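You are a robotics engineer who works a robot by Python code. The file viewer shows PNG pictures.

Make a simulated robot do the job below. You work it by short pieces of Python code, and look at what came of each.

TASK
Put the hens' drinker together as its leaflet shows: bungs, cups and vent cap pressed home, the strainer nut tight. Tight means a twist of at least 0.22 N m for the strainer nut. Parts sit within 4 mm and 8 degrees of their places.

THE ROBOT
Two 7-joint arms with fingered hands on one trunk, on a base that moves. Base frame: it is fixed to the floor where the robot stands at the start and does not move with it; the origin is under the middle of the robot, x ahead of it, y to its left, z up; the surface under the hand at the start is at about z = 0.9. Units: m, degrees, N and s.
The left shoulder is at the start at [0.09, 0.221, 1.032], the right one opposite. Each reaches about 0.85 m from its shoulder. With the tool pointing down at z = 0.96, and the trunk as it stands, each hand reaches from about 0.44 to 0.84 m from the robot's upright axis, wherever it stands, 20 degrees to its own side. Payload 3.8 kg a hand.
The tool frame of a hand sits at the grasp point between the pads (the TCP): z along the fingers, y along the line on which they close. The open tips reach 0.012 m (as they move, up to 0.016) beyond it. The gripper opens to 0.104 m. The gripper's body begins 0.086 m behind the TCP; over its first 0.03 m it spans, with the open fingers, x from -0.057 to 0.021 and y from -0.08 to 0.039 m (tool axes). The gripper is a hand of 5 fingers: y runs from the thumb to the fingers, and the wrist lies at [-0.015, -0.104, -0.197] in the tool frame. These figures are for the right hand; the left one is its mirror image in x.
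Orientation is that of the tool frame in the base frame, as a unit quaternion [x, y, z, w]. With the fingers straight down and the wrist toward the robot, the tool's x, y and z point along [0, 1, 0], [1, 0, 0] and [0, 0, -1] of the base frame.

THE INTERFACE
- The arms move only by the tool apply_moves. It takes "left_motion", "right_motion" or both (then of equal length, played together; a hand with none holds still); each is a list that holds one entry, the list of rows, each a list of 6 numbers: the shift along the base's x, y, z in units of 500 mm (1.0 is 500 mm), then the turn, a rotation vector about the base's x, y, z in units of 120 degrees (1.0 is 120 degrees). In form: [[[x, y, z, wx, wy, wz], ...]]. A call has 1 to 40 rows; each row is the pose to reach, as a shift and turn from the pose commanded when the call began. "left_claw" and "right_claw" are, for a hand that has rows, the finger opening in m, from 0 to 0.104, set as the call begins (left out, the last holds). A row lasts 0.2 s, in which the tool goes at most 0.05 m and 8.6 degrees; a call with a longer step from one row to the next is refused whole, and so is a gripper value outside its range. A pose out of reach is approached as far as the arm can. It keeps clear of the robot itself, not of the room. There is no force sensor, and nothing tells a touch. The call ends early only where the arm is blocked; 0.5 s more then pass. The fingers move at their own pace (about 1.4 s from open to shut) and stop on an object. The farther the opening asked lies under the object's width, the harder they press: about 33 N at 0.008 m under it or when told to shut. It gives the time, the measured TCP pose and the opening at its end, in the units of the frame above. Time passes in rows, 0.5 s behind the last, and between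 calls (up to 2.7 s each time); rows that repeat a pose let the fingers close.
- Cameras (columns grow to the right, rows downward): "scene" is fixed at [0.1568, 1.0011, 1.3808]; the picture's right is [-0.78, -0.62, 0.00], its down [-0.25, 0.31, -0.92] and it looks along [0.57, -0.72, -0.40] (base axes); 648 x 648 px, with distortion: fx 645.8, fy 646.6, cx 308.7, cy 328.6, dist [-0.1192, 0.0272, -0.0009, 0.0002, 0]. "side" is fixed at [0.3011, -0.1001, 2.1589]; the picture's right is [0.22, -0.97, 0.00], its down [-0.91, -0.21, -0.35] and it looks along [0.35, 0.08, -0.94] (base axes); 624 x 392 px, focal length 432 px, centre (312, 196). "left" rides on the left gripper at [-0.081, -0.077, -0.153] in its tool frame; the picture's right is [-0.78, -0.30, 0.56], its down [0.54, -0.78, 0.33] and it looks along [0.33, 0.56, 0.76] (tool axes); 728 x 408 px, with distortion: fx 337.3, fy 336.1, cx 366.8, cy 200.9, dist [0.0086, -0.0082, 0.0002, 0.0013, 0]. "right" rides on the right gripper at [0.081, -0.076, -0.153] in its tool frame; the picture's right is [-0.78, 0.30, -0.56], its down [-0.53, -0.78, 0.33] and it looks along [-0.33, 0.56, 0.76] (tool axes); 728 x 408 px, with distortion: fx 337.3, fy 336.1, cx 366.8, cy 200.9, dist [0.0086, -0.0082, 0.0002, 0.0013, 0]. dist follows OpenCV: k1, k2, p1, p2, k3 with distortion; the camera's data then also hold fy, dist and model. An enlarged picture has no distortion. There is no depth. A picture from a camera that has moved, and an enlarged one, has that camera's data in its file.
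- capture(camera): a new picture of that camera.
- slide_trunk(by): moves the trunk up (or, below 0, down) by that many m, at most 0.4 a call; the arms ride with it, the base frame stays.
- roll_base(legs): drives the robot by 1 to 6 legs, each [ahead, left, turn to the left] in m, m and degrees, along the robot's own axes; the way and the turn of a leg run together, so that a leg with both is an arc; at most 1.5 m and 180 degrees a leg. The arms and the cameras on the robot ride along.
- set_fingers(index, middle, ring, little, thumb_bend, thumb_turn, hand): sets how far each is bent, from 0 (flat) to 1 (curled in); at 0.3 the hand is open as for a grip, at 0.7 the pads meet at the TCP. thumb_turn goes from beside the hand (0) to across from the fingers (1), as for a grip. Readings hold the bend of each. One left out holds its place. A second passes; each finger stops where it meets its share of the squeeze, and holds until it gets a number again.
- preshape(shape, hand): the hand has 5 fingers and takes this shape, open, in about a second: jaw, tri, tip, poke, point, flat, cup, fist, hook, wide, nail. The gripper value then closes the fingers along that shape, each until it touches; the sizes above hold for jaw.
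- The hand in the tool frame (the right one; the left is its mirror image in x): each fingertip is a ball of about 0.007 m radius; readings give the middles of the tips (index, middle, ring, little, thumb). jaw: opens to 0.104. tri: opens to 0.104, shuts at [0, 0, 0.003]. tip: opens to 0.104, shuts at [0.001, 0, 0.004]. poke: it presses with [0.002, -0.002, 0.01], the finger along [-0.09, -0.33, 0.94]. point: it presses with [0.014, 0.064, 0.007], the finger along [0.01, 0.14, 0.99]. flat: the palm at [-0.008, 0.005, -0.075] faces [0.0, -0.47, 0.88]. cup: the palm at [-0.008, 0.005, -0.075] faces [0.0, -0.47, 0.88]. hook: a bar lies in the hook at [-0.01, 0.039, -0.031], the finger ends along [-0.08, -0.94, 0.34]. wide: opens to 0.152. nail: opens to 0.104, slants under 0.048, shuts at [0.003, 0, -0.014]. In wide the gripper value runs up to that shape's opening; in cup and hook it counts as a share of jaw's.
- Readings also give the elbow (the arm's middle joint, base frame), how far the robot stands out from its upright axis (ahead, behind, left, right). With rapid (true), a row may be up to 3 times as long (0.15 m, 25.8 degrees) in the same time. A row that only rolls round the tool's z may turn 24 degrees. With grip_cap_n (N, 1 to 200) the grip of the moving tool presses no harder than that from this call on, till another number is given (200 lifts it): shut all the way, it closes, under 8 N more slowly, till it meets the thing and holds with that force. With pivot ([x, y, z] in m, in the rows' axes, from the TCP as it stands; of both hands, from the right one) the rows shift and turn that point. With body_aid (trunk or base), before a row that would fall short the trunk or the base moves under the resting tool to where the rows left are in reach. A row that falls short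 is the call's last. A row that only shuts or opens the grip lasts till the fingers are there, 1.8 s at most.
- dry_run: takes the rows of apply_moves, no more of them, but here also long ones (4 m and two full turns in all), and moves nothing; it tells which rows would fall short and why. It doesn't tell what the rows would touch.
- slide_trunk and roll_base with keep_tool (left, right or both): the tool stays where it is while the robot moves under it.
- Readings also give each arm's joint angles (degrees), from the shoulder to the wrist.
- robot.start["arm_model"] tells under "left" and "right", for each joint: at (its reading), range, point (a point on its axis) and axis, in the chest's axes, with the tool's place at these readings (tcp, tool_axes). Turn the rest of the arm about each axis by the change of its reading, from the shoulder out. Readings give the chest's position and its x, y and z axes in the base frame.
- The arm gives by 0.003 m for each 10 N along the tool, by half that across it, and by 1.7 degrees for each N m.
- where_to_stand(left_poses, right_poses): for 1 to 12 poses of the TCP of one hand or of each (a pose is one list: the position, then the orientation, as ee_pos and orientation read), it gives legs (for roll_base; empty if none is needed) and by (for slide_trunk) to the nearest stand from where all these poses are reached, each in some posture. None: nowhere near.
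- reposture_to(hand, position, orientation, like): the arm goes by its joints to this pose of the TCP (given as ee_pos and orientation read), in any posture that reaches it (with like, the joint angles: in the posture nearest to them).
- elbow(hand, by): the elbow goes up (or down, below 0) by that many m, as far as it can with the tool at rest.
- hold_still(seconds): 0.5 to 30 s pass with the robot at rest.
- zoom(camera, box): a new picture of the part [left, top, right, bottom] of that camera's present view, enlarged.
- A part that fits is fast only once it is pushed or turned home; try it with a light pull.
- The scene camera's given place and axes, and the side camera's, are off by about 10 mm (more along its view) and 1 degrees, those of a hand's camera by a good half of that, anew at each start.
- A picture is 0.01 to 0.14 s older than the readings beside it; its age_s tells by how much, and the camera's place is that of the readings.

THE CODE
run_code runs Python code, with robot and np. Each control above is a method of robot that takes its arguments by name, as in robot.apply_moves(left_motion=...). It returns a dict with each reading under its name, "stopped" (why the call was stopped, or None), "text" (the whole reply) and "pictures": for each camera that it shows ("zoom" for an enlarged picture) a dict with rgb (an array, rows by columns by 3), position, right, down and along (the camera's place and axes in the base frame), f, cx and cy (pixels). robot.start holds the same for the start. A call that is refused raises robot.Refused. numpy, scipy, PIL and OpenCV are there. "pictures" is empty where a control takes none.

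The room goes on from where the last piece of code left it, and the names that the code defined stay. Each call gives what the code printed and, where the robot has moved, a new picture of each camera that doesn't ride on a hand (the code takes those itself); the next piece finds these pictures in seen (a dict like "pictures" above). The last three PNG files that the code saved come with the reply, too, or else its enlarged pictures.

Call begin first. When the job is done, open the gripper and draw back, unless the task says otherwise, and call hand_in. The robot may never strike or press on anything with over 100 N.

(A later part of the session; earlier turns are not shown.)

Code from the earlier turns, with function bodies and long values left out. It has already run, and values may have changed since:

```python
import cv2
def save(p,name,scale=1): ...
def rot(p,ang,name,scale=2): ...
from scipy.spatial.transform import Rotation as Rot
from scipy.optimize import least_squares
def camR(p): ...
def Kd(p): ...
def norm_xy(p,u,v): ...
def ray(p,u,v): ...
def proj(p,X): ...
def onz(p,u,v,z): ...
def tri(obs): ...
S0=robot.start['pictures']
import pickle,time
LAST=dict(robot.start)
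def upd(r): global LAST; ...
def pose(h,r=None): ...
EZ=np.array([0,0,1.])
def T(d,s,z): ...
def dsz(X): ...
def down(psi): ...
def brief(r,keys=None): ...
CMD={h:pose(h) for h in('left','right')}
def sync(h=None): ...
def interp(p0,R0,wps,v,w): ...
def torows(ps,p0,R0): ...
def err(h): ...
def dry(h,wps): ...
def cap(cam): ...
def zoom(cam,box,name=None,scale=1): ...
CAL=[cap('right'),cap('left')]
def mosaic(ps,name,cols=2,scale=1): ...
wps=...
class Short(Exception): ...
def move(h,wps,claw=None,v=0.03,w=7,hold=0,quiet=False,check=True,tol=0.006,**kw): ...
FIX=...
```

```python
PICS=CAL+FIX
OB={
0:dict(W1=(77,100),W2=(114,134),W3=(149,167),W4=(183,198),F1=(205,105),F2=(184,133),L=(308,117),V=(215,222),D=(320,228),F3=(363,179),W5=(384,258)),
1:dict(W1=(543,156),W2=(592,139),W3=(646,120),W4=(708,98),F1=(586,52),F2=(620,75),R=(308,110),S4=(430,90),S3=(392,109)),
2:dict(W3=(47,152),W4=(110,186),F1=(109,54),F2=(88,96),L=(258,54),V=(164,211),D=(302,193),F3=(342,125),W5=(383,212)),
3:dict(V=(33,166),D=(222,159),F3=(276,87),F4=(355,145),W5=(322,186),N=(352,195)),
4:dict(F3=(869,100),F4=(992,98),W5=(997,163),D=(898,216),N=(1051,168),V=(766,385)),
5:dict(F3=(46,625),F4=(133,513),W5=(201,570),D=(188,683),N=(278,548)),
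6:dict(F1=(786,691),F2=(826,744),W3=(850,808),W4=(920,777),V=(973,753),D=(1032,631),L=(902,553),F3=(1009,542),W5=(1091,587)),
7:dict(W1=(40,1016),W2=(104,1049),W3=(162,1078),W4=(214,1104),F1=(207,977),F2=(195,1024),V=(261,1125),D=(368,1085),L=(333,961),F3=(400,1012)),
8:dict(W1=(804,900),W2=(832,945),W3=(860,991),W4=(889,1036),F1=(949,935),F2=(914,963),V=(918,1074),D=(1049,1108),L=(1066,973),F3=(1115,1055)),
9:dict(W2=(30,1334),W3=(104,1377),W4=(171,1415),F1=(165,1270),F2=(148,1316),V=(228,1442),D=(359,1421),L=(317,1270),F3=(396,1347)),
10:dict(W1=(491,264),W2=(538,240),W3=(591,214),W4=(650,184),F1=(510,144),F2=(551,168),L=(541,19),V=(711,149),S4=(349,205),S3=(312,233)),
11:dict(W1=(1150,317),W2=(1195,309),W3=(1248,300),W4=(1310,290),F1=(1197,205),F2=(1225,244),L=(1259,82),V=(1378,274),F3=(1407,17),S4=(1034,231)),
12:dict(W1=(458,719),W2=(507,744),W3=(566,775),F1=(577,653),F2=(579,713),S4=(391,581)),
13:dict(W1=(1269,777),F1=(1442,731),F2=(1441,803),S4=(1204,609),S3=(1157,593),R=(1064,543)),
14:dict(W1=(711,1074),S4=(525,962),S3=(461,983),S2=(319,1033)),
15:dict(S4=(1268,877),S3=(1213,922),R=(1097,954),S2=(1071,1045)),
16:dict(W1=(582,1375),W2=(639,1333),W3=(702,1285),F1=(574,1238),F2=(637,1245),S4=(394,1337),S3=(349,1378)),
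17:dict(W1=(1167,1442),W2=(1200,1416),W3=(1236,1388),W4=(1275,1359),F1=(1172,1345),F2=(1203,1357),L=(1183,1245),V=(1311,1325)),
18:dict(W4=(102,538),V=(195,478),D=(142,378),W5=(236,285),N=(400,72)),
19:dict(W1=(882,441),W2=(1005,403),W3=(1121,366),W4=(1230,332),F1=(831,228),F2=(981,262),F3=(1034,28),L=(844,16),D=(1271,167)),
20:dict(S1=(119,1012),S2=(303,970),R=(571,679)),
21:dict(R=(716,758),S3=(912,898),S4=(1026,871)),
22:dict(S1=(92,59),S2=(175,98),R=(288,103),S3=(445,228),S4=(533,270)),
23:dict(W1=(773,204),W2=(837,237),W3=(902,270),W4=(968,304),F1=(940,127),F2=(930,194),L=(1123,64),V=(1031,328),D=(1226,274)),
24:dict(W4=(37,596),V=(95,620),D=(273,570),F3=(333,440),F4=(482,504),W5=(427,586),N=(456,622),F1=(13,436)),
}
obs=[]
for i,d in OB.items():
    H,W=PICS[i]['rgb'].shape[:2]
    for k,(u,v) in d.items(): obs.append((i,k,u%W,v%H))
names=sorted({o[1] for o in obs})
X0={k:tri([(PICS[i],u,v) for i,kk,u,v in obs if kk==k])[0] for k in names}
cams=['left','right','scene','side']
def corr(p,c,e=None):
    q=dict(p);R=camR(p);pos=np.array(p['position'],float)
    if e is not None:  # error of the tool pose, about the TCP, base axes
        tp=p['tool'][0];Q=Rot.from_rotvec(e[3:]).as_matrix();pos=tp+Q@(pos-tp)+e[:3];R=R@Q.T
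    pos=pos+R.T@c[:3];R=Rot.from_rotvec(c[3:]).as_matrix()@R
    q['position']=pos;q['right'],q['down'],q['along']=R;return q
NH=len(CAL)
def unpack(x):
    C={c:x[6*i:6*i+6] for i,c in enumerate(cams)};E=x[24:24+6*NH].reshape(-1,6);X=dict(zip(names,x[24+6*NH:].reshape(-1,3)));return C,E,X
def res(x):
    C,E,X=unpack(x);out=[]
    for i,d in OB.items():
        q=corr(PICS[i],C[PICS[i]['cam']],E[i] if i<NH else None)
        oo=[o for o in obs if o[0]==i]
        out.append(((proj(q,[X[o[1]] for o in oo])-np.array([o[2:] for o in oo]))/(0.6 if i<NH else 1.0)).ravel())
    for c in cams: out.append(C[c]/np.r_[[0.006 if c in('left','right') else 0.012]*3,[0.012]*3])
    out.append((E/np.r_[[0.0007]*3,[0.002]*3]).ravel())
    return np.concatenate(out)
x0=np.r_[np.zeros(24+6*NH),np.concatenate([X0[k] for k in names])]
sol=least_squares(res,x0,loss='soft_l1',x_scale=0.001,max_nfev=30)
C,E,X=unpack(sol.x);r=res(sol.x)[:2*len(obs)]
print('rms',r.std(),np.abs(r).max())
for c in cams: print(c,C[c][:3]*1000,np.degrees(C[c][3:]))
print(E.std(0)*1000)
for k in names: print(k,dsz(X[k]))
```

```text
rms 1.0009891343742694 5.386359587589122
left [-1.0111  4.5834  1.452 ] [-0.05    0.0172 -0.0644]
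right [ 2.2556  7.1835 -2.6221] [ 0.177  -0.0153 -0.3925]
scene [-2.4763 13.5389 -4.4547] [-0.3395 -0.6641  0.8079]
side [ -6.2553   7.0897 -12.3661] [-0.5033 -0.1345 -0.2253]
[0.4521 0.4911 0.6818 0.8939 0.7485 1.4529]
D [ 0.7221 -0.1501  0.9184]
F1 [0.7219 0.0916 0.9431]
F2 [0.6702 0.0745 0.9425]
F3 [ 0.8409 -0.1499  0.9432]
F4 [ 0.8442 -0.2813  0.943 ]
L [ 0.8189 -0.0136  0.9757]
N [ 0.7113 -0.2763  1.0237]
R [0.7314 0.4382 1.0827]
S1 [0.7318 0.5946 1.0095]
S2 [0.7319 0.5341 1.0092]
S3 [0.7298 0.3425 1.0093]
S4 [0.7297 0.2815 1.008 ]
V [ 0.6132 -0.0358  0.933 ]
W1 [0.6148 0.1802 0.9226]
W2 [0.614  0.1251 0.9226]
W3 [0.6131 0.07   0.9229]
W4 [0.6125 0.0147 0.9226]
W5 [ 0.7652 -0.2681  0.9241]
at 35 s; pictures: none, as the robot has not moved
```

```python
from scipy.spatial import ConvexHull
from scipy.ndimage import map_coordinates,gaussian_filter,gaussian_filter1d
def mk(q):
    K,d=Kd(q);return dict(R=camR(q),o=np.array(q['position'],float),K=K,d=d,W=q['rgb'].shape[1],H=q['rgb'].shape[0])
def pj(m,X):
    Xc=(X-m['o'])@m['R'].T;x=Xc[:,0]/Xc[:,2];y=Xc[:,1]/Xc[:,2];k1,k2,p1,p2,k3=m['d']
    if k1 or k2:
        r2=np.minimum(x*x+y*y,2.5);f=1+k1*r2+k2*r2*r2
        x,y=x*f+2*p1*x*y+p2*(r2+2*x*x),y*f+p1*(r2+2*y*y)+2*p2*x*y
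    K=m['K'];return np.c_[K[0,0]*x+K[0,2],K[1,1]*y+K[1,2]]
ANG=np.linspace(0,2*np.pi,120,endpoint=False)
def circs(prof,idx,ang):
    prof=np.asarray(prof);return np.c_[prof[idx,0]*np.cos(ang),prof[idx,0]*np.sin(ang),prof[idx,1]]
def samples(m,prof,p,Rm,step):
    n=len(prof);idx=np.repeat(np.arange(n),len(ANG));ang=np.tile(ANG,n)
    Xw=circs(prof,idx,ang)@Rm.T+p
    if ((Xw-m['o'])@m['R'][2]).min()<0.02: return None
    uv=pj(m,Xw)
    if uv[:,0].max()<0 or uv[:,1].max()<0 or uv[:,0].min()>m['W'] or uv[:,1].min()>m['H']: return None
    v=ConvexHull(uv).vertices;v2=np.roll(v,-1);e=uv[v2]-uv[v];L=np.linalg.norm(e,axis=1);cs=np.r_[0,np.cumsum(L)]
    N=int(np.clip(cs[-1]/step,12,90));s=(np.arange(N)+.5)*cs[-1]/N;k=np.searchsorted(cs,s)-1;t=(s-cs[k])/L[k]
    nrm=np.c_[e[k,1],-e[k,0]]/L[k,None]
    return dict(i=idx[v[k]],a=ang[v[k]],j=idx[v2[k]],b=ang[v2[k]],t=t[:,None],n=nrm,uv=uv[v[k]]*(1-t[:,None])+uv[v2[k]]*t[:,None])
def spts(S,prof): return circs(prof,S['i'],S['a'])*(1-S['t'])+circs(prof,S['j'],S['b'])*S['t']
def sub(S,k): return {a:b[k] for a,b in S.items()}
def colok(c,name):
    r,g,b=c[...,0],c[...,1],c[...,2];s=r+g+b+1e-6;mx=c.max(-1);mn=c.min(-1)
    if name=='red': return (r>1.65*g)&(r>1.65*b)&(g<1.45*b+14)&(r>25)
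    if name=='yellow': return (b<0.45*g)&(g>0.55*r)&(r>g)&(r>60)
    if name=='green': return (g>1.2*r)&(g>1.15*b)
    if name=='blue': return (b>1.5*r)&(b>1.15*g)
    if name=='black': return (mx<75)&(mx-mn<22)
    if name=='grey': return (mx-mn<0.25*mx+4)&(b>0.88*r)&(mx>35)&(mx<200)
    if name=='white': return (mx-mn<0.27*mx)&(mx>105)
    return np.ones(r.shape,bool)
def getim(q):
    if 'fl' not in q: q['fl']=gaussian_filter(np.asarray(q['rgb']).astype(np.float32),(0.6,0.6,0))
    return q['fl']
def measure(q,S,w,cin=None,cout=None,notout=None,gmin=5):
    im=getim(q);H,W=im.shape[:2];ts=np.arange(-w-3,w+3.01,0.25)
    P=S['uv'][:,None,:]+ts[None,:,None]*S['n'][:,None,:]
    ok=(P[...,0].min(1)>0)&(P[...,0].max(1)<W-1)&(P[...,1].min(1)>0)&(P[...,1].max(1)<H-1)
    c=np.stack([map_coordinates(im[...,k],[P[...,1],P[...,0]],order=1,mode='nearest') for k in range(3)],-1)
    g=np.linalg.norm(gaussian_filter1d(c,2,axis=1,order=1)*4,axis=-1)
    val=np.ones(g.shape,bool);o=8
    ci=np.roll(c,o,1);co=np.roll(c,-o,1)
    if cin: val&=colok(ci,cin)
    if cout: val&=colok(co,cout)
    if notout: val&=~colok(co,notout)
    val&=(g>=np.roll(g,1,1))&(g>=np.roll(g,-1,1))&(np.abs(ts)<=w)[None]&(g>gmin)
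    sc_=g*val*np.exp(-0.5*(ts/(0.8*w))**2)[None];k=sc_.argmax(1);ar=np.arange(len(k));ok&=sc_[ar,k]>0
    k=np.clip(k,1,len(ts)-2);a,b,c_=g[ar,k-1],g[ar,k],g[ar,k+1];dt=np.clip(0.5*(a-c_)/(a-2*b+c_-1e-9),-1,1)*0.25
    S=dict(S);S['m']=S['uv']+(ts[k]+dt)[:,None]*S['n'];return sub(S,ok)
# models: list of (profile, colour inside, colour outside, not outside)
DIM=dict(wr=.0128,wt=.003,wh=.0065,Wr=.019,Wt=.003,cR=.025,cz0=.014,cz1=.040,cr=.011,fr=.016,ft=.007,fs=.007,fz=.034,fh=.0035,dr=.048,dt=.008,dh=.0075,
  tr=.054,th=.125,lr=.058,ls=.01,lk=.007,lz=.066,lc=.05,vr=.014,vz=.020,vr2=.010,vz2=.024,nr=.017,nz=.02,nr2=.015,nz2=.114,zb=.909,wz=.009,Wz=.011)
def MODEL(kind,D):
    if kind=='w': return [([(D['wr'],0),(D['wr'],D['wt'])],'black',None,'black')]
    if kind=='W': return [([(D['Wr'],0),(D['Wr'],D['Wt'])],'black',None,'black')]
    if kind=='c': return [([(D['cR'],D['cz0']),(D['cR'],D['cz1'])],'red',None,'red'),([(D['cr'],0),(D['cr'],D['cz0'])],'red',None,'red')]
    if kind=='f': return [([(D['fr'],0),(D['fr'],D['ft'])],'yellow',None,'yellow'),([(D['fs'],D['ft']),(D['fs'],D['fz'])],'yellow',None,'yellow'),([(D['fh'],D['fz'])],None,'yellow',None)]
    if kind=='d': return [([(D['dr'],0),(D['dr'],D['dt'])],None,None,'grey'),([(D['dh'],D['dt'])],None,'grey',None)]
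    if kind=='t': return [([(D['tr'],0),(D['tr'],D['th'])],'white',None,None)]
    if kind=='l': return [([(D['lr'],0),(D['lr'],D['ls']),(D['lk']+.002,D['lc'])],'green',None,'green'),([(D['lk'],D['lc']),(D['lk'],D['lz'])],'green',None,'green')]
    if kind=='v': return [([(D['vr'],0),(D['vr'],D['vz']),(D['vr2'],D['vz2'])],'yellow',None,'yellow')]
    if kind=='n': return [([(D['nr'],0),(D['nr'],D['nz'])],'blue',None,'blue'),([(D['nr2'],D['nz']),(D['nr2'],D['nz2'])],'blue',None,'blue')]
Q=[corr(p,C[p['cam']],E[i] if i<NH else None) for i,p in enumerate(PICS)]
XY={k:X[k][:2].copy() for k in names if k[0] in 'WFDLVN'}
XY['C1']=onz(Q[23],823-624,141,0.94)[:2];XY['C2']=onz(Q[23],1077-624,226,0.94)[:2];XY['C3']=onz(Q[24],409,490-392,0.94)[:2];XY['C4']=onz(Q[3],280,263,0.94)[:2];XY['T']=onz(Q[23],940-624,10,0.912)[:2]
KIND={k:('W' if k=='W5' else k[0].lower()) for k in XY}
def zoff(k,D): return D['zb']+(D['wz'] if KIND[k]=='w' else D['Wz'] if KIND[k]=='W' else 0)
def overlay(q,items,scale=1,box=None,meas=None):
    im=np.asarray(q['rgb']).astype(np.uint8);m=mk(q)
    x0,y0,x1,y1=box or (0,0,im.shape[1],im.shape[0])
    x0,y0=max(0,int(x0)),max(0,int(y0));im=cv2.resize(im[y0:int(y1),x0:int(x1)],None,fx=scale,fy=scale,interpolation=cv2.INTER_CUBIC).copy()
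    f=lambda uv:tuple(int(round(a)) for a in((uv[0]-x0+.5)*scale-.5,(uv[1]-y0+.5)*scale-.5))
    for it in items:
        model,p,Rm=it[:3];col=it[3] if len(it)>3 else (0,255,255)
        for pc in model:
            S=samples(m,pc[0],p,Rm,5/scale)
            if S is None: continue
            for uv in S['uv']: cv2.circle(im,f(uv),1,col,-1)
    if meas is not None:
        for uv in meas: cv2.circle(im,f(uv),1,(255,0,255),-1)
    return im
I3=np.eye(3)
def allitems(): return [(MODEL(KIND[k],DIM),np.r_[XY[k],zoff(k,DIM)],I3) for k in XY]
mosaic([overlay(Q[i],allitems()) for i in(18,19,21,6)],'z1.png')
```

```text
at 35 s; pictures: z1.png
```

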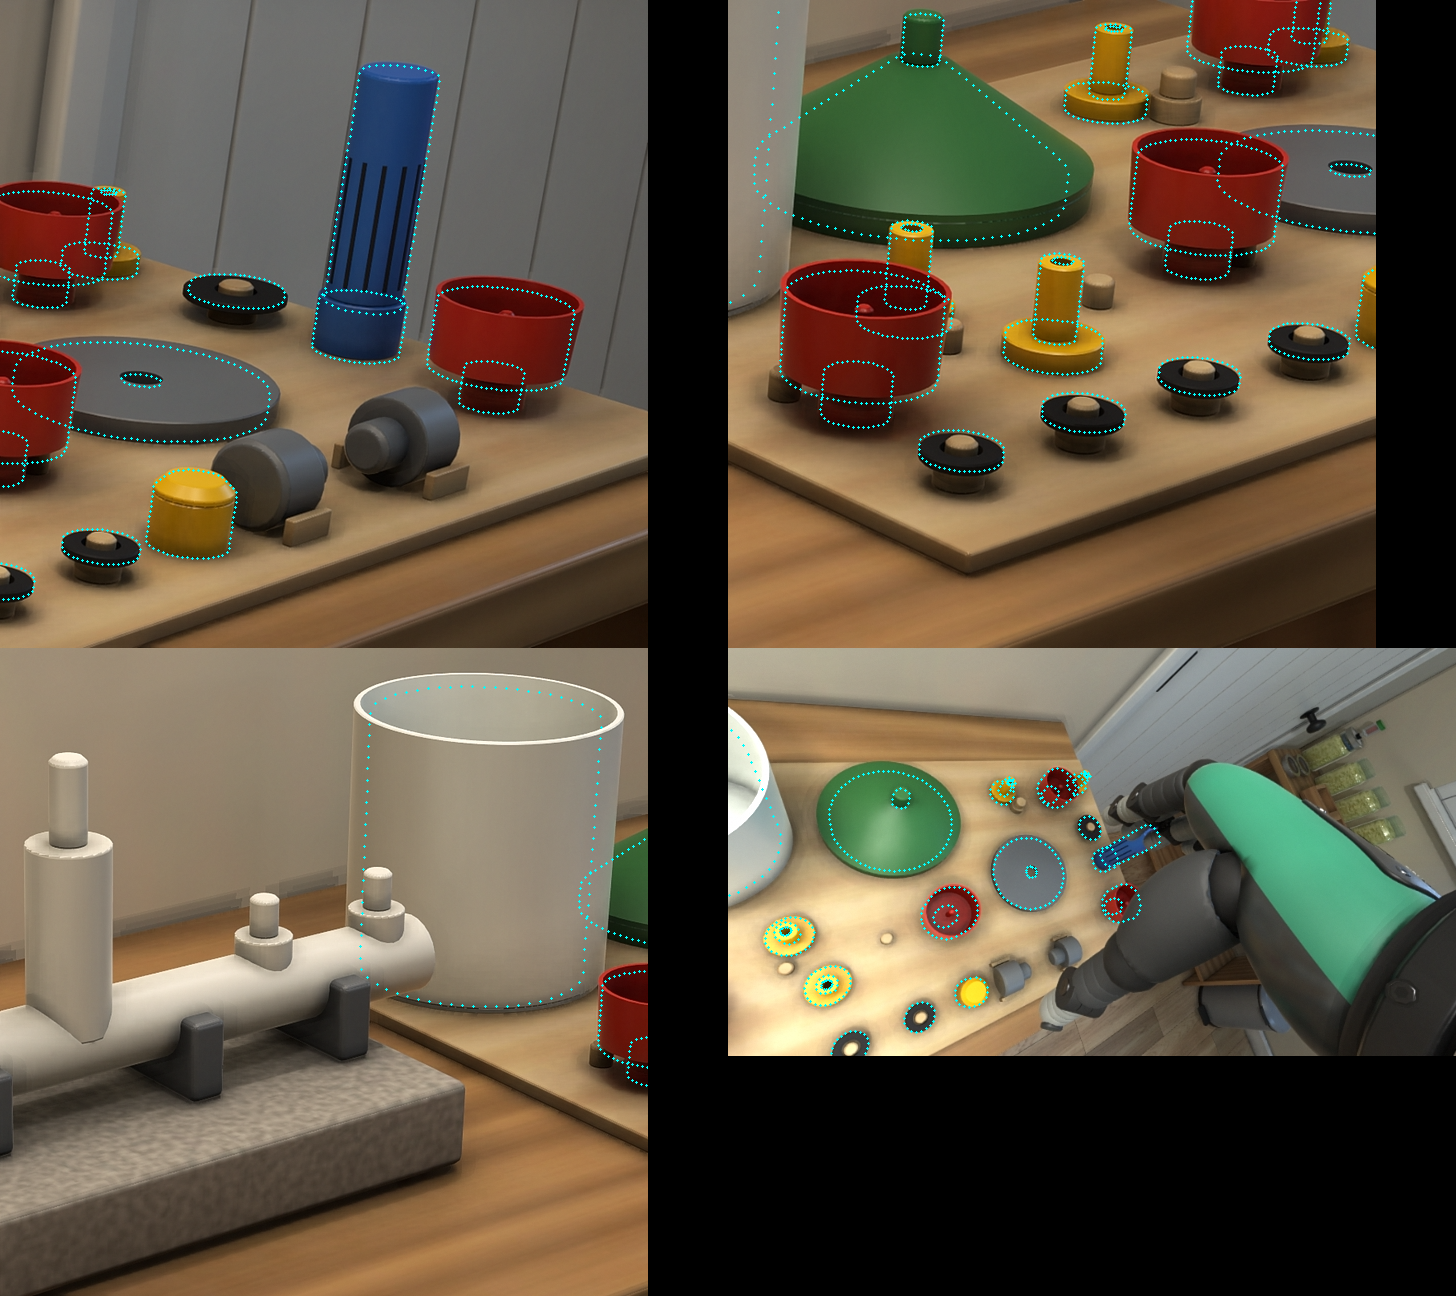

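```python
DIM.update(cz0=.016,cz1=.043,dr=.05,tr=.061,th=.128,lr=.067,cR=.0255,
  mx=X['R'][0],my=X['R'][1],myaw=np.radians(-14.7),a1=.1565,a2=.096,sr=.0058,sz0=.993,sz1=1.009,br=.011,Rr=.015,Rz0=1.05,Rs=.007,Rz1=1.083,pr=.016,pz=.971,pl=.172,ph=.010)
def MAN(D):
    e=np.array([-np.sin(D['myaw']),np.cos(D['myaw']),0]);c=np.array([D['mx'],D['my'],0]);o={}
    for k,a in(('S1',D['a1']),('S2',D['a2']),('S3',-D['a2']),('S4',-D['a1'])):
        o[k]=([([(D['sr'],D['sz0']),(D['sr'],D['sz1']-.0015),(D['sr']-.0015,D['sz1'])],None,None,None),([(D['br'],D['sz0'])],None,None,None)],c+a*e,I3)
    o['R']=([([(D['Rs'],D['Rz0']),(D['Rs'],D['Rz1']-.002),(D['Rs']-.002,D['Rz1'])],None,None,None),([(D['Rr'],D['Rz0']),(D['Rr'],D['pz']+.02)],None,None,None)],c,I3)
    Rm=np.c_[np.cross(EZ,e),EZ,e]
    o['P']=([([(D['pr'],-D['pl']),(D['pr'],D['pl'])],'white',None,None),([(D['ph'],D['pl'])],None,'white',None),([(D['ph'],-D['pl'])],None,'white',None)],c+D['pz']*EZ,Rm)
    return o
def scene_items(D,XY):
    o={k:(MODEL(KIND[k],D),np.r_[XY[k],zoff(k,D)],I3) for k in XY};o.update(MAN(D));return o
dk=list(DIM);xk=list(XY);D0=dict(DIM)
def unp2(x):
    C={c:x[6*i:6*i+6] for i,c in enumerate(cams)};E=x[24:24+6*NH].reshape(-1,6);n=24+6*NH
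    return C,E,dict(zip(dk,x[n:n+len(dk)])),dict(zip(xk,x[n+len(dk):].reshape(-1,2)))
x=np.r_[np.concatenate([C[c] for c in cams]),E.ravel(),[DIM[k] for k in dk],np.concatenate([XY[k] for k in xk])]
for p in PICS: getim(p)
def gn(fun,x,iters=3,eps=1e-6,c=1.0,nd=None):
    for it in range(iters):
        r=fun(x);J=np.empty((len(r),len(x)))
        for i in range(len(x)):
            y=x.copy();y[i]+=eps;J[:,i]=(fun(y)-r)/eps
        dx=np.zeros(len(x))
        for k in range(8):
            rr=r+J@dx;w=1/(1+(rr/c)**2)
            if nd is not None: w[nd:]=1
            Hh=J.T@(J*w[:,None]);dx=-np.linalg.solve(Hh,J.T@(w*r))
        x=x+dx
    return x,Hh
t0=time.time()
for wmm in(0.004,0.0025,0.0015,0.001):
    C,E,DIM,XY=unp2(x);its=scene_items(DIM,XY);ME=[]
    for i,p in enumerate(PICS):
        q=corr(p,C[p['cam']],E[i] if i<NH else None);m=mk(q);L=[]
        for k,(model,pp,Rm) in its.items():
            pxmm=q['f']/np.linalg.norm(pp+(0 if k not in MAN(DIM) or k=='P' else EZ)-m['o'])
            for j,pc in enumerate(model):
                if k=='P' and j>0 and (m['o']-pp-Rm[:,2]*pc[0][0][1])@Rm[:,2]*np.sign(pc[0][0][1])<0.05: continue
                S=samples(m,pc[0],pp,Rm,5)
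                if S is None: continue
                S=measure(q,S,max(1.5,wmm*pxmm*(0.6 if k[0] in 'SR' else 1)),*pc[1:])
                if len(S['a'])>3: L.append((k,j,S))
        ME.append(L)
    nd=sum(len(S['a']) for L in ME for _,_,S in L)
    cache={}
    def fun(x):
        C,E,D,XY=unp2(x);key=x[24+6*NH:].tobytes();out=[]
        if key not in cache:
            its=scene_items(D,XY)
            if len(cache)>2: [cache.pop(k) for k in list(cache)[1:]]
            cache[key]=[np.vstack([spts(S,its[k][0][j][0])@its[k][2].T+its[k][1] for k,j,S in L]) for L in ME]
        for i,p in enumerate(PICS):
            m=mk(corr(p,C[p['cam']],E[i] if i<NH else None))
            out.append(((pj(m,cache[key][i])-MM[i])*NN[i]).sum(1)/(0.5 if i<NH else 0.7))
        for c in cams: out.append(3*C[c]/np.r_[[0.006 if c in('left','right') else 0.012]*3,[0.012]*3])
        out.append(3*(E/np.r_[[0.0007]*3,[0.002]*3]).ravel())
        out.append(np.array([(D[k]-D0[k])/0.004 for k in dk]))
        return np.concatenate(out)
    MM=[np.vstack([S['m'] for _,_,S in L]) for L in ME];NN=[np.vstack([S['n'] for _,_,S in L]) for L in ME]
    x,Hh=gn(fun,x,1,nd=nd);r=fun(x)[:nd];print(wmm,nd,np.median(np.abs(r)),time.time()-t0)
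C,E,DIM,XY=unp2(x)
for c in cams: print(c,C[c][:3]*1000,np.degrees(C[c][3:]))
print(E.std(0)*1000)
print({k:round(v*1000,1) for k,v in DIM.items()})
for k in XY: print(k,dsz(np.r_[XY[k],0])[:2],end='; ')
Q=[corr(p,C[p['cam']],E[i] if i<NH else None) for i,p in enumerate(PICS)]
mosaic([overlay(Q[i],scene_items(DIM,XY).values()) for i in(18,19,20,21,22,15)],'z1.png')
```

```text
0.004 9353 0.46633389806443154 12.063312530517578
0.0025 9564 0.3580361396543742 23.29170823097229
0.0015 9466 0.34158561238549306 34.0406060218811
0.001 9438 0.3363071629083202 45.18028426170349
left [-0.0312  1.4131  3.1085] [ 0.3165 -0.128  -0.3172]
right [ 0.7518  6.8989 -0.6387] [ 0.2834 -0.0643 -0.3232]
scene [-1.1197  7.2033 -7.2145] [-0.0739 -0.6035  0.7757]
side [  0.3751  -1.0558 -11.4358] [-0.1375  0.1226 -0.3747]
[0.4098 0.4229 0.4135 0.8388 0.8618 1.0373]
{'wr': np.float64(12.9), 'wt': np.float64(3.3), 'wh': np.float64(6.5), 'Wr': np.float64(20.8), 'Wt': np.float64(3.5), 'cR': np.float64(25.6), 'cz0': np.float64(17.0), 'cz1': np.float64(43.9), 'cr': np.float64(11.8), 'fr': np.float64(16.7), 'ft': np.float64(7.6), 'fs': np.float64(7.3), 'fz': np.float64(33.9), 'fh': np.float64(3.5), 'dr': np.float64(51.9), 'dt': np.float64(8.8), 'dh': np.float64(8.1), 'tr': np.float64(61.4), 'th': np.float64(130.2), 'lr': np.float64(67.5), 'ls': np.float64(12.5), 'lk': np.float64(7.3), 'lz': np.float64(67.2), 'lc': np.float64(51.7), 'vr': np.float64(13.8), 'vz': np.float64(20.7), 'vr2': np.float64(10.1), 'vz2': np.float64(24.8), 'nr': np.float64(16.8), 'nz': np.float64(21.7), 'nr2': np.float64(14.9), 'nz2': np.float64(114.3), 'zb': np.float64(909.1), 'wz': np.float64(8.1), 'Wz': np.float64(8.2), 'mx': np.float64(817.3), 'my': np.float64(243.1), 'myaw': np.float64(-262.4), 'a1': np.float64(156.1), 'a2':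 np.float64(96.0), 'sr': np.float64(5.9), 'sz0': np.float64(994.5), 'sz1': np.float64(1011.1), 'br': np.float64(12.0), 'Rr': np.float64(17.1), 'Rz0': np.float64(1050.7), 'Rs': np.float64(7.4), 'Rz1': np.float64(1085.0), 'pr': np.float64(16.6), 'pz': np.float64(970.9), 'pl': np.float64(175.1), 'ph': np.float64(13.8)}
D [ 0.7217 -0.15  ]; F1 [0.7221 0.0908]; F2 [0.6704 0.074 ]; F3 [ 0.8406 -0.1504]; F4 [ 0.8438 -0.2812]; L [ 0.8194 -0.0141]; N [ 0.7117 -0.2769]; V [ 0.6133 -0.0364]; W1 [0.615  0.1793]; W2 [0.6141 0.1243]; W3 [0.6132 0.0692]; W4 [0.6124 0.0142]; W5 [ 0.7652 -0.2684]; C1 [0.6723 0.1658]; C2 [ 0.6983 -0.0341]; C3 [ 0.8264 -0.2231]; C4 [ 0.6381 -0.2601]; T [0.8213 0.1343];
at 35 s; pictures: z1.png
```

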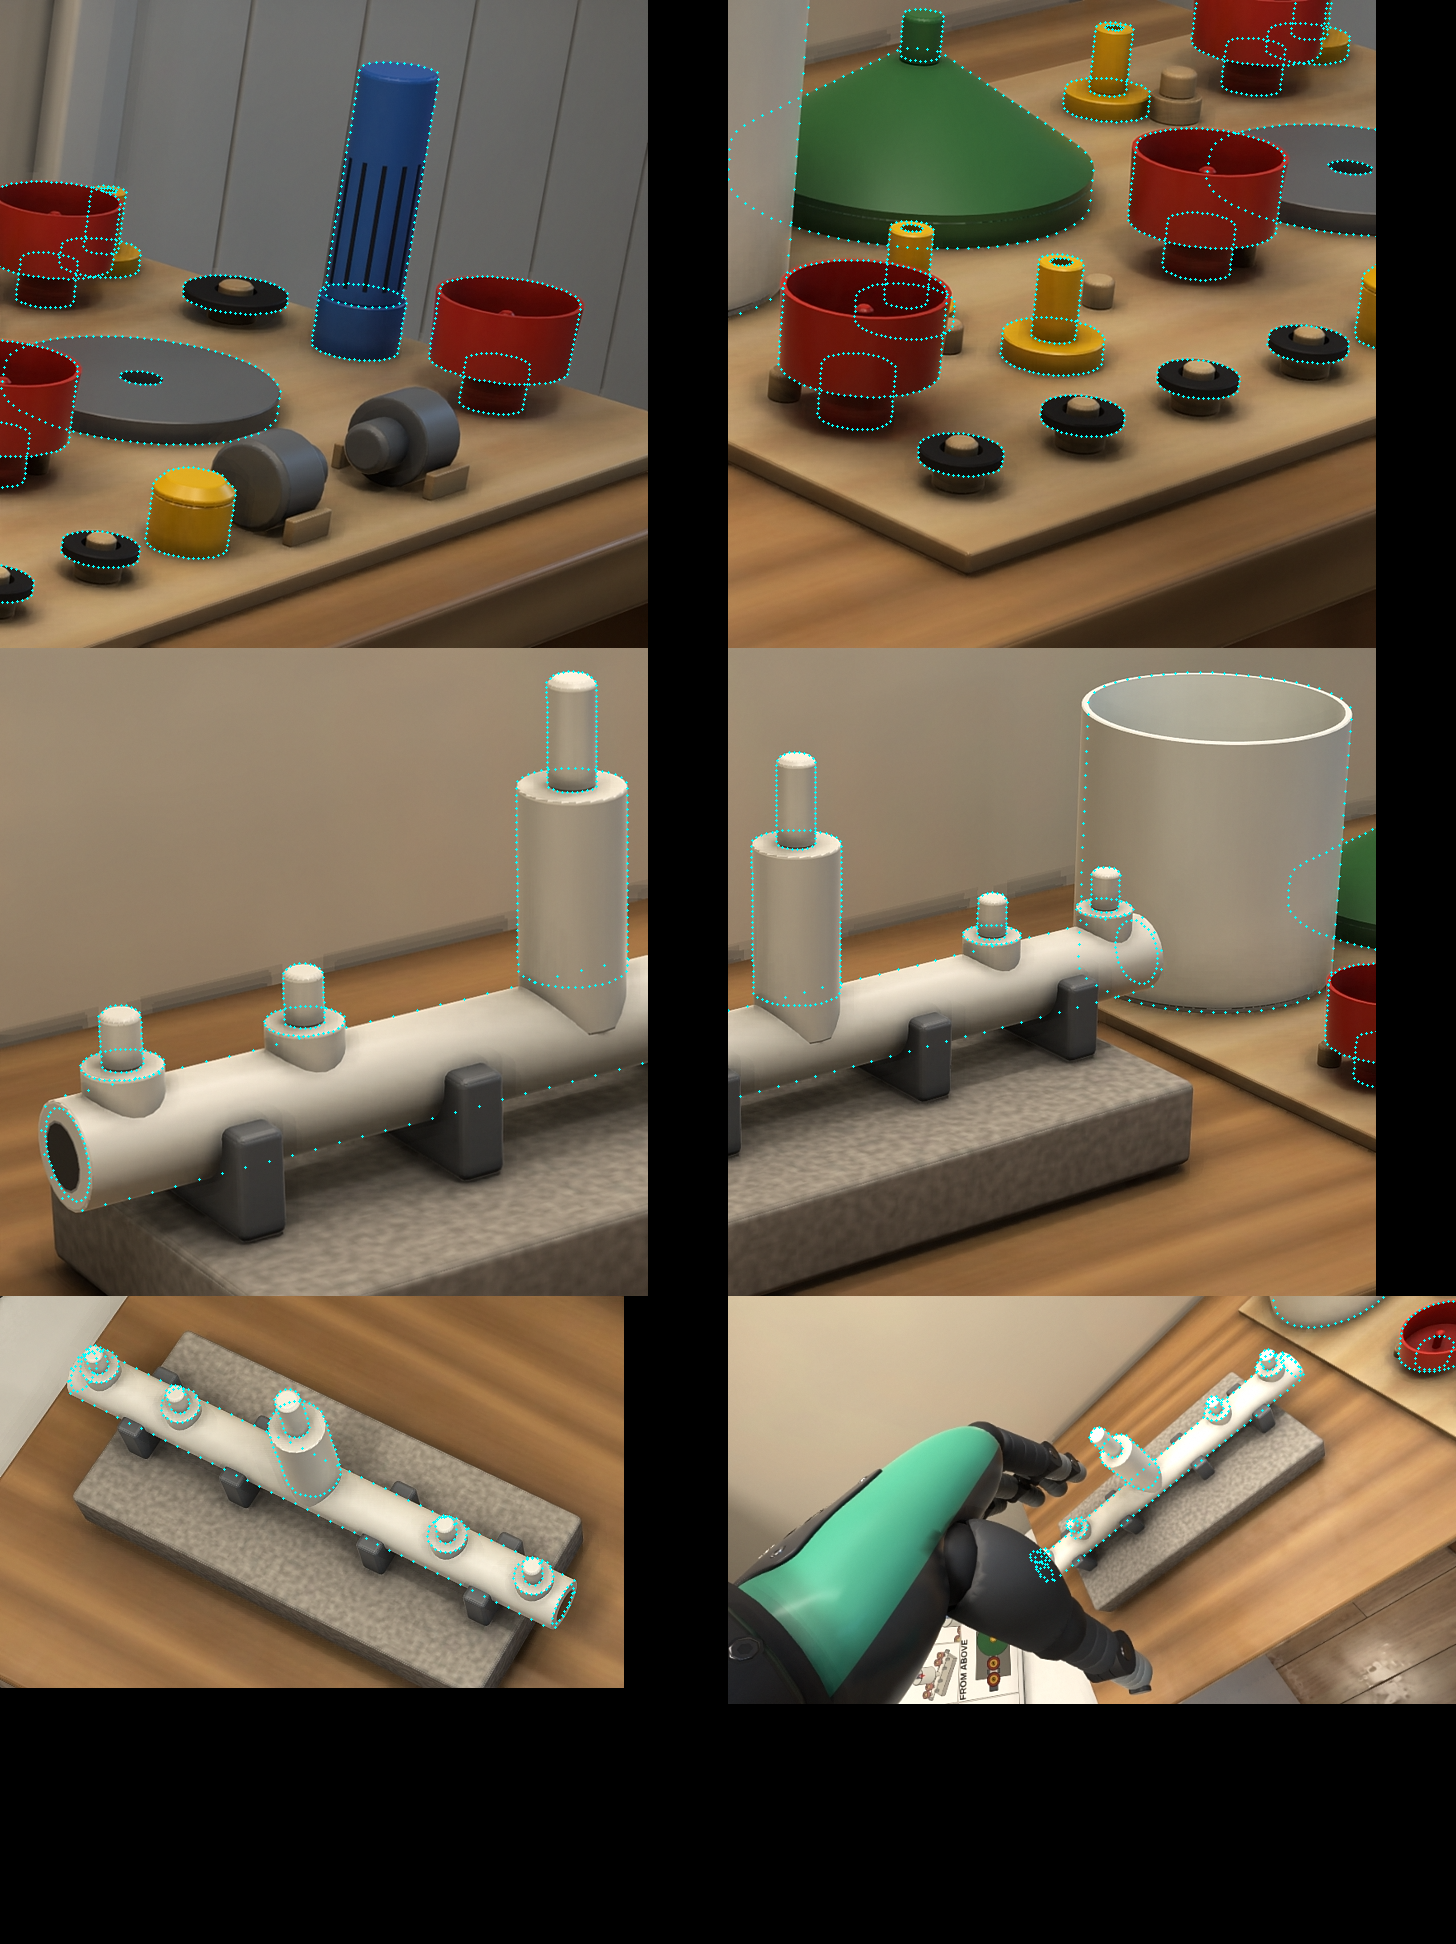

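```python
CC={c:C[c].copy() for c in cams}
A0=DIM['myaw'];ED=np.array([np.cos(A0),np.sin(A0),0]);ES=np.array([-np.sin(A0),np.cos(A0),0]);PSI=np.degrees(A0)
DIM['ph']=.0105
def cq(p): return corr(p,CC[p['cam']])
def boxat(cam,X,size):
    p=cq(dict(S0[cam],cam=cam)) if cam in('scene','side') else camnow(cam)
    u,v=proj(p,X);H,W=S0[cam]['rgb'].shape[:2];w=size;h=size*H/W
    l=np.clip(u-w/2,0,W-w);t=np.clip(v-h/2,0,H-h);return [l,t,l+w,t+h]
MOUNT={}
for h in('left','right'):
    p=S0[h];tp,tR=pose(h,robot.start);MOUNT[h]=(tR.inv().apply(p['position']-tp),camR(p)@tR.as_matrix())
def camnow(h,ps=None):
    tp,tR=ps or pose(h);p=dict(S0[h],cam=h);p.pop('fl',None);p['position']=tp+tR.apply(MOUNT[h][0]);p['right'],p['down'],p['along']=MOUNT[h][1]@tR.as_matrix().T;return cq(p)
def zat(cam,X,size=None):
    size=size or dict(scene=108,side=104,left=240,right=240)[cam]
    return cq(zoom(cam,boxat(cam,X,size)))
def claw(h,w,rows=1,**kw):
    r=upd(robot.apply_moves(**{h+'_motion':[[[0]*6]*rows],h+'_claw':float(w)},**kw));return r
def tips(h): return np.array(LAST[h+'_fingertips'])
move('left',(T(0.42,0.35,1.2),down(-15)))
move('right',(T(0.58,-0.1,1.12),down(-15)))
ims=[]
for sh in('tri','tip','nail'):
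    upd(robot.preshape(shape=sh,hand='right'))
    for w in(0.104,0.052,0.035,0.026,0.014):
        claw('right',w);print(sh,w,LAST['right_gripper_width'],LAST['right_bend'],(tips('right')*1000).round(1).tolist())
        if w==0.035: ims+=[zat('scene',pose('right')[0]+[0,0,.05],150)['rgb'],cap('right')['rgb']]
mosaic(ims[0::2],'z1.png',cols=3,scale=0.7);mosaic(ims[1::2],'z2.png',cols=2)
```

```text
left dsz [0.4177 0.3512 1.1983] err mm [-1.9  1.7 -1.7] deg [-0.22 -0.46 -0.27] w 0.1035 q [90.4, 66.1, -67.7, 111.6, 78.5, -77.2, 30.2]
right dsz [ 0.5789 -0.1006  1.1197] err mm [-1.2 -0.3 -0.3] deg [0.06 0.48 0.05] w 0.1039 q [97.9, 60.0, -89.8, 108.2, -118.4, 78.1, -114.5]
tri 0.104 0.1019 [0.31, 0.3, 0.95, 0.96, 0.3, 0.97] [[8.9, 57.4, 2.5], [-9.7, 59.0, 4.1], [-25.0, -7.7, -55.7], [-36.4, -7.7, -62.5], [0.0, -60.1, 2.1]]
tri 0.052 0.0509 [0.5, 0.5, 0.95, 0.96, 0.51, 1.0] [[8.3, 33.3, 4.5], [-9.4, 33.1, 4.8], [-25.3, -6.9, -55.2], [-36.4, -7.7, -62.5], [-0.8, -32.8, 3.4]]
tri 0.035 0.0317 [0.57, 0.57, 0.95, 0.96, 0.59, 1.0] [[8.3, 23.1, 4.7], [-9.0, 23.8, 4.2], [-25.2, -7.1, -55.9], [-36.4, -7.7, -62.5], [0.0, -23.9, 3.0]]
tri 0.026 0.0231 [0.6, 0.61, 0.95, 0.96, 0.61, 1.0] [[9.0, 20.1, 4.0], [-8.7, 19.0, 4.2], [-25.2, -7.1, -55.9], [-36.4, -7.7, -62.5], [0.4, -19.7, 2.9]]
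tri 0.014 0.0126 [0.64, 0.64, 0.95, 0.96, 0.65, 1.0] [[9.2, 14.3, 4.2], [-8.1, 14.1, 4.1], [-24.5, -7.3, -55.2], [-36.4, -7.7, -62.5], [0.3, -14.2, 3.3]]
tip 0.104 0.104 [0.3, 0.93, 0.95, 0.96, 0.3, 0.97] [[0.1, 57.7, 2.5], [-9.0, -4.0, -46.5], [-24.5, -7.3, -55.2], [-36.2, -8.2, -61.5], [-0.5, -59.1, 2.4]]
tip 0.052 0.0519 [0.5, 0.93, 0.95, 0.96, 0.5, 1.0] [[0.4, 32.3, 4.7], [-9.0, -4.0, -46.5], [-25.5, -6.6, -55.8], [-34.8, -8.0, -62.8], [0.3, -33.4, 2.7]]
tip 0.035 0.0361 [0.56, 0.93, 0.95, 0.96, 0.56, 1.0] [[0.1, 24.1, 3.6], [-9.0, -4.0, -46.5], [-25.5, -6.6, -55.8], [-35.5, -7.8, -61.5], [-0.9, -25.4, 3.4]]
tip 0.026 0.0259 [0.6, 0.93, 0.95, 0.96, 0.62, 1.0] [[0.4, 19.9, 2.7], [-9.0, -4.0, -46.5], [-24.6, -7.3, -55.3], [-36.2, -7.8, -62.0], [0.1, -19.7, 3.3]]
tip 0.014 0.0131 [0.68, 0.93, 0.95, 0.96, 0.66, 1.0] [[1.5, 11.0, 2.4], [-7.6, -3.5, -48.1], [-24.6, -7.3, -55.3], [-35.9, -8.5, -62.0], [0.1, -11.0, 1.7]]
nail 0.104 0.1036 [0.3, 0.93, 0.95, 0.96, 0.33, 0.97] [[0.4, 58.1, 1.9], [-8.2, -4.2, -46.6], [-24.6, -7.3, -55.3], [-35.9, -8.5, -62.0], [0.3, -59.2, 1.9]]
nail 0.052 0.0525 [0.63, 0.94, 0.96, 0.97, 0.38, 1.0] [[1.1, 27.2, -11.2], [-8.6, -4.2, -49.8], [-24.1, -7.3, -57.9], [-36.2, -7.7, -64.2], [0.2, -29.0, -11.4]]
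nail 0.035 0.0349 [0.7, 0.93, 0.95, 0.96, 0.47, 1.0] [[1.8, 23.5, -13.9], [-8.6, -4.5, -46.3], [-24.5, -7.3, -56.4], [-36.5, -8.0, -61.9], [2.0, -24.3, -14.9]]
nail 0.026 0.0242 [0.72, 0.93, 0.95, 0.96, 0.5, 1.0] [[3.3, 18.0, -13.7], [-8.6, -4.5, -46.3], [-24.9, -7.0, -56.2], [-36.5, -8.0, -61.9], [2.2, -19.3, -15.9]]
nail 0.014 0.0133 [0.73, 0.93, 0.95, 0.96, 0.5, 1.0] [[3.1, 13.7, -14.0], [-8.6, -4.5, -46.3], [-24.9, -7.0, -56.2], [-36.5, -8.0, -61.9], [2.1, -15.2, -15.4]]
at 57 s; pictures: scene, side, z1.png, z2.png
```

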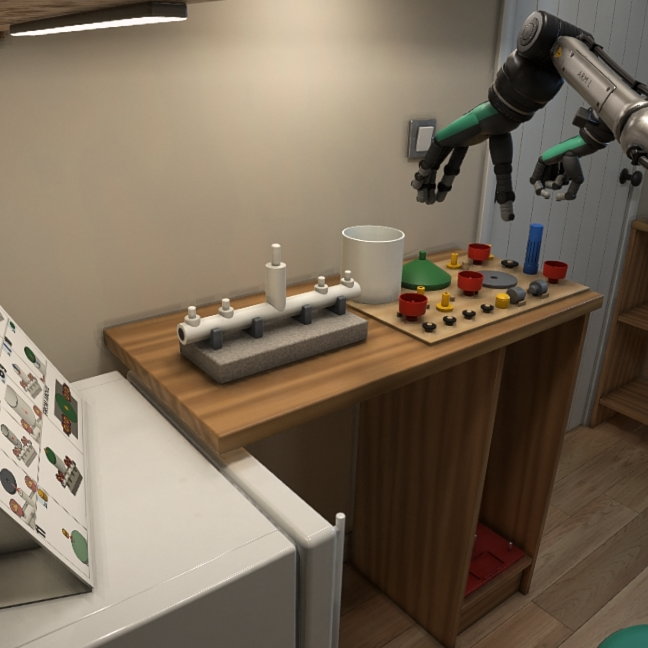

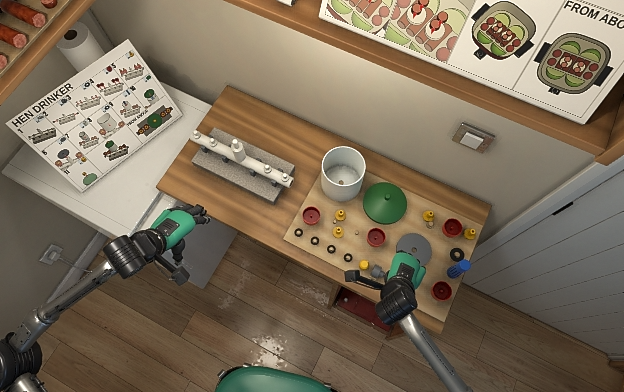

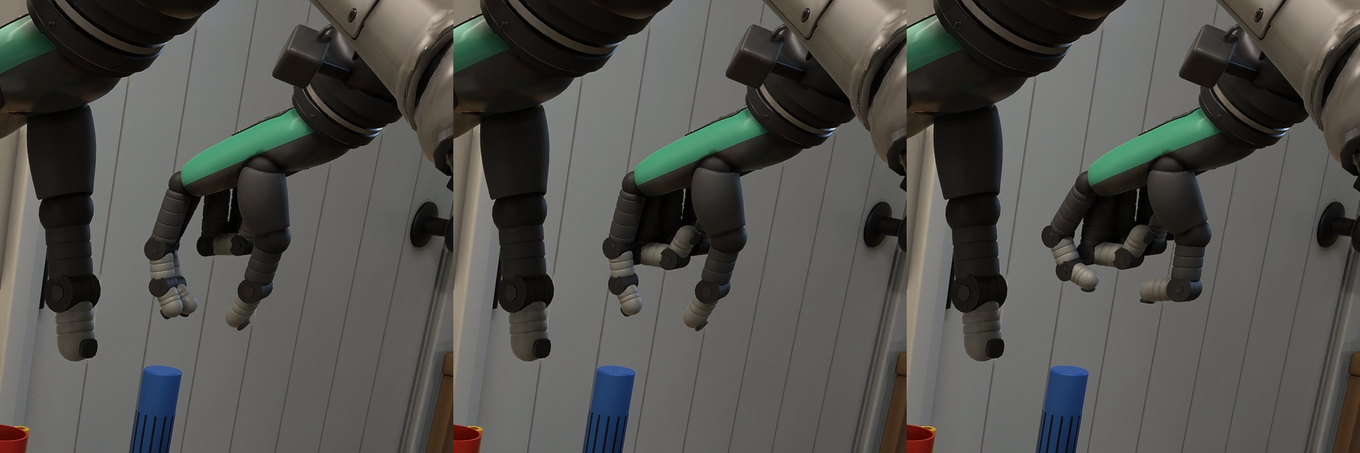

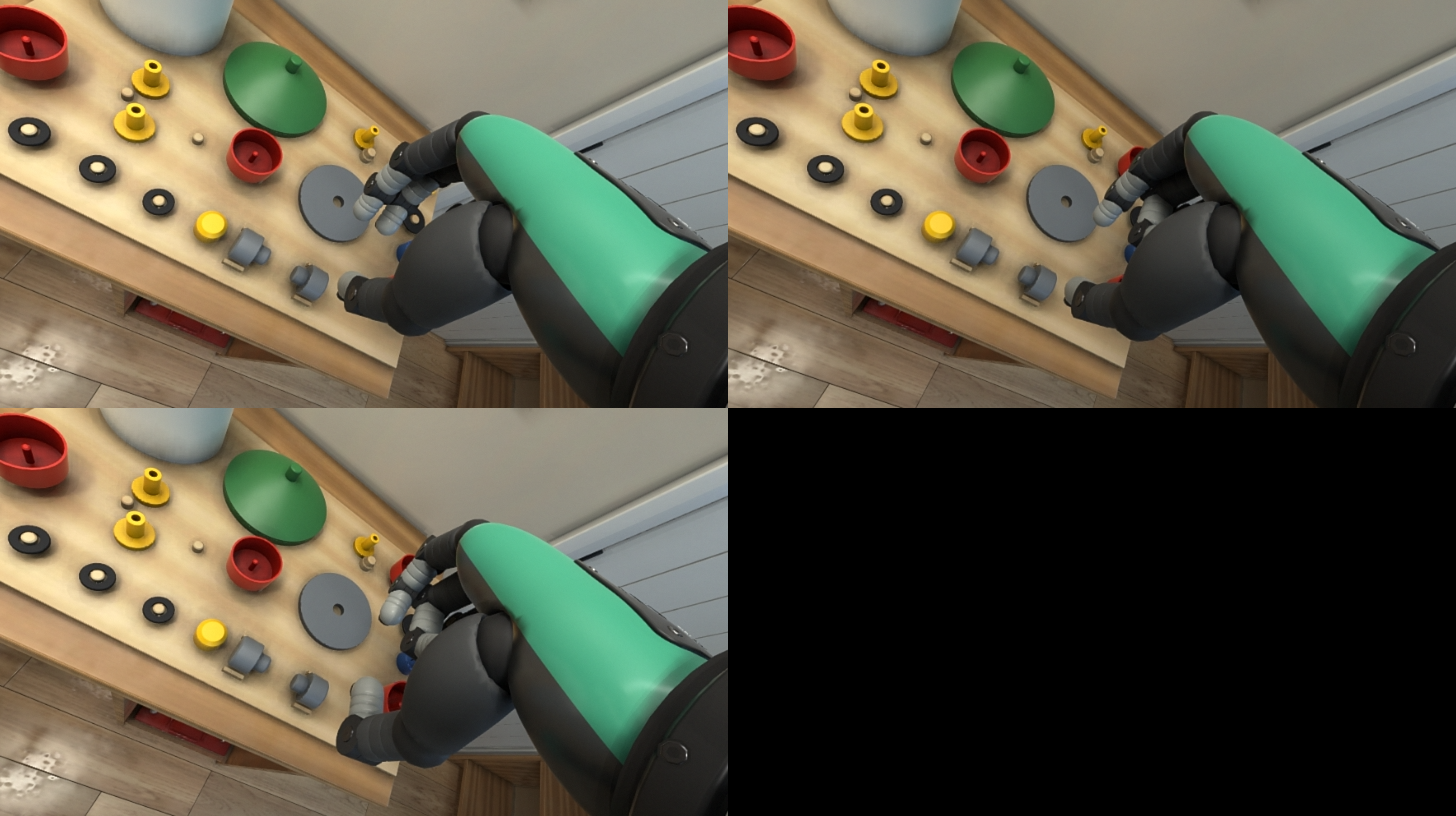

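```python
upd(robot.preshape(shape='tri',hand='right'))
def axR(a):
    a=np.array(a,float);a/=np.linalg.norm(a);t=EZ if abs(a[2])<0.7 else ED
    x=t-a*(t@a);x/=np.linalg.norm(x);return np.c_[x,np.cross(a,x),a]
def fitpose(qs,modelf,p0,a0,wins=(0.004,0.002,0.0012,0.0008),sp=0.004,sa=0.1,dims=None,verbose=True,sig=0.7,gmin=5):
    # modelf: model list, or function of dims; returns p, axis, info
    p0=np.array(p0,float);R0=axR(a0);dn=list(dims or {});d0=np.array([dims[k] for k in dn]) if dn else np.zeros(0)
    def st(x): return (modelf(dict(zip(dn,d0+x[5:]))) if dn else modelf),p0+x[:3],R0@Rot.from_rotvec([x[3],x[4],0]).as_matrix()
    x=np.zeros(5+len(dn));ms=[mk(q) for q in qs];pri=np.r_[np.ones(3)*sp,[sa]*2,[0.003]*len(dn)]
    for wmm in wins:
        model,p,Rm=st(x);L=[]
        for i,(q,m) in enumerate(zip(qs,ms)):
            pxmm=q['f']/((p-m['o'])@m['R'][2])
            for j,pc in enumerate(model):
                if len(pc)>4 and not pc[4](m,p,Rm): continue
                S=samples(m,pc[0],p,Rm,3)
                if S is None: continue
                S=measure(q,S,max(1.5,wmm*pxmm),*pc[1:4],gmin=gmin)
                if len(S['a'])>2: L.append((i,j,S,max(sig,0.00015*pxmm,0.3*wmm*pxmm)))
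        nd=sum(len(l[2]['a']) for l in L)
        if nd==0: print('no edges');return p,Rm[:,2],dict(meas=[np.zeros((0,2))]*len(qs),model=model,R=Rm,p=p)
        def fun(x):
            model,p,Rm=st(x)
            return np.concatenate([((pj(ms[i],spts(S,model[j][0])@Rm.T+p)-S['m'])*S['n']).sum(1)/s for i,j,S,s in L]+[2*x/pri])
        x,Hh=gn(fun,x,2,nd=nd)
    model,p,Rm=st(x);r=fun(x)[:nd];sd=np.sqrt(np.diag(np.linalg.inv(Hh)))*2
    info=dict(meas=[np.vstack([np.zeros((0,2))]+[l[2]['m'] for l in L if l[0]==i]) for i in range(len(qs))],model=model,R=Rm,p=p,dims=dict(zip(dn,d0+x[5:])),sd=sd)
    if verbose: print('fit dsz',dsz(p),'axis',dsz(Rm[:,2]),'n',[len(m) for m in info['meas']],'med',np.median(np.abs(r)).round(2),'sd mm',(sd[:3]*1000).round(2),'deg',np.degrees(sd[3:5]).round(1),{k:round(float(v)*1000,1) for k,v in info['dims'].items()})
    return p,Rm[:,2],info
def crop(q,X,half,items=(),meas=None,out=420):
    m=mk(q);u,v=pj(m,np.array([X]))[0];h=half*q['f']/((X-m['o'])@m['R'][2])
    h=min(h,max(m['W'],m['H'])/2)
    return overlay(q,items,out/(2*h),(u-h,v-h,u+h,v+h),meas)
def showfit(qs,info,half=0.04,extra=(),name='z1.png',cols=3,c=None,out=420):
    it=[(info['model'],info['p'],info['R'])]+list(extra);ims=[]
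    for i,q in enumerate(qs):
        try: ims.append(crop(q,info['p'] if c is None else c,half,it,None,out))
        except Exception as e: pass
    if name: mosaic(ims,name,cols=min(cols,len(ims)))
    return ims
# bung frame: origin at the shoulder, z along the plug
def BM(D): return [([(D['R']-.0015,-D['L']),(D['R'],-D['L']+.0015),(D['R'],0)],'grey',None,'grey'),([(D['r'],0),(D['r'],D['l']-.002),(D['r']-.002,D['l'])],'grey',None,'grey')]
bd=dict(R=.017,L=.02,r=.0102,l=.016)
b1=onz(Q[24],140,256,0.927)-0.01*ES;b2=onz(Q[24],231,303,0.927)+0.01*ES
qs=[Q[i] for i in(18,24,3,4,9,5,2)]
B1=fitpose(qs,BM,b1,-ES,dims=bd);B2=fitpose(qs,BM,b2,ES,dims=bd)
mosaic(showfit(qs[:4],B1[2],name=None,out=340)+showfit(qs[:4],B2[2],name=None,out=340),'z1.png',cols=4)
```

```text
fit dsz [ 0.6119 -0.0777  0.9254] axis [-0.0044 -1.      0.004 ] n [47, 39, 42, 40, 39, 29, 37] med 0.38 sd mm [0.12 0.21 0.18] deg [0.6 0.7] {'R': 16.9, 'L': 19.7, 'r': 9.4, 'l': 14.2}
fit dsz [ 0.6118 -0.141   0.9255] axis [ 0.0021  1.     -0.0032] n [44, 43, 38, 39, 31, 26, 35] med 0.34 sd mm [0.18 0.46 0.22] deg [0.7 0.8] {'R': 16.7, 'L': 18.9, 'r': 9.5, 'l': 16.6}
at 58 s; pictures: scene, side, z1.png
```

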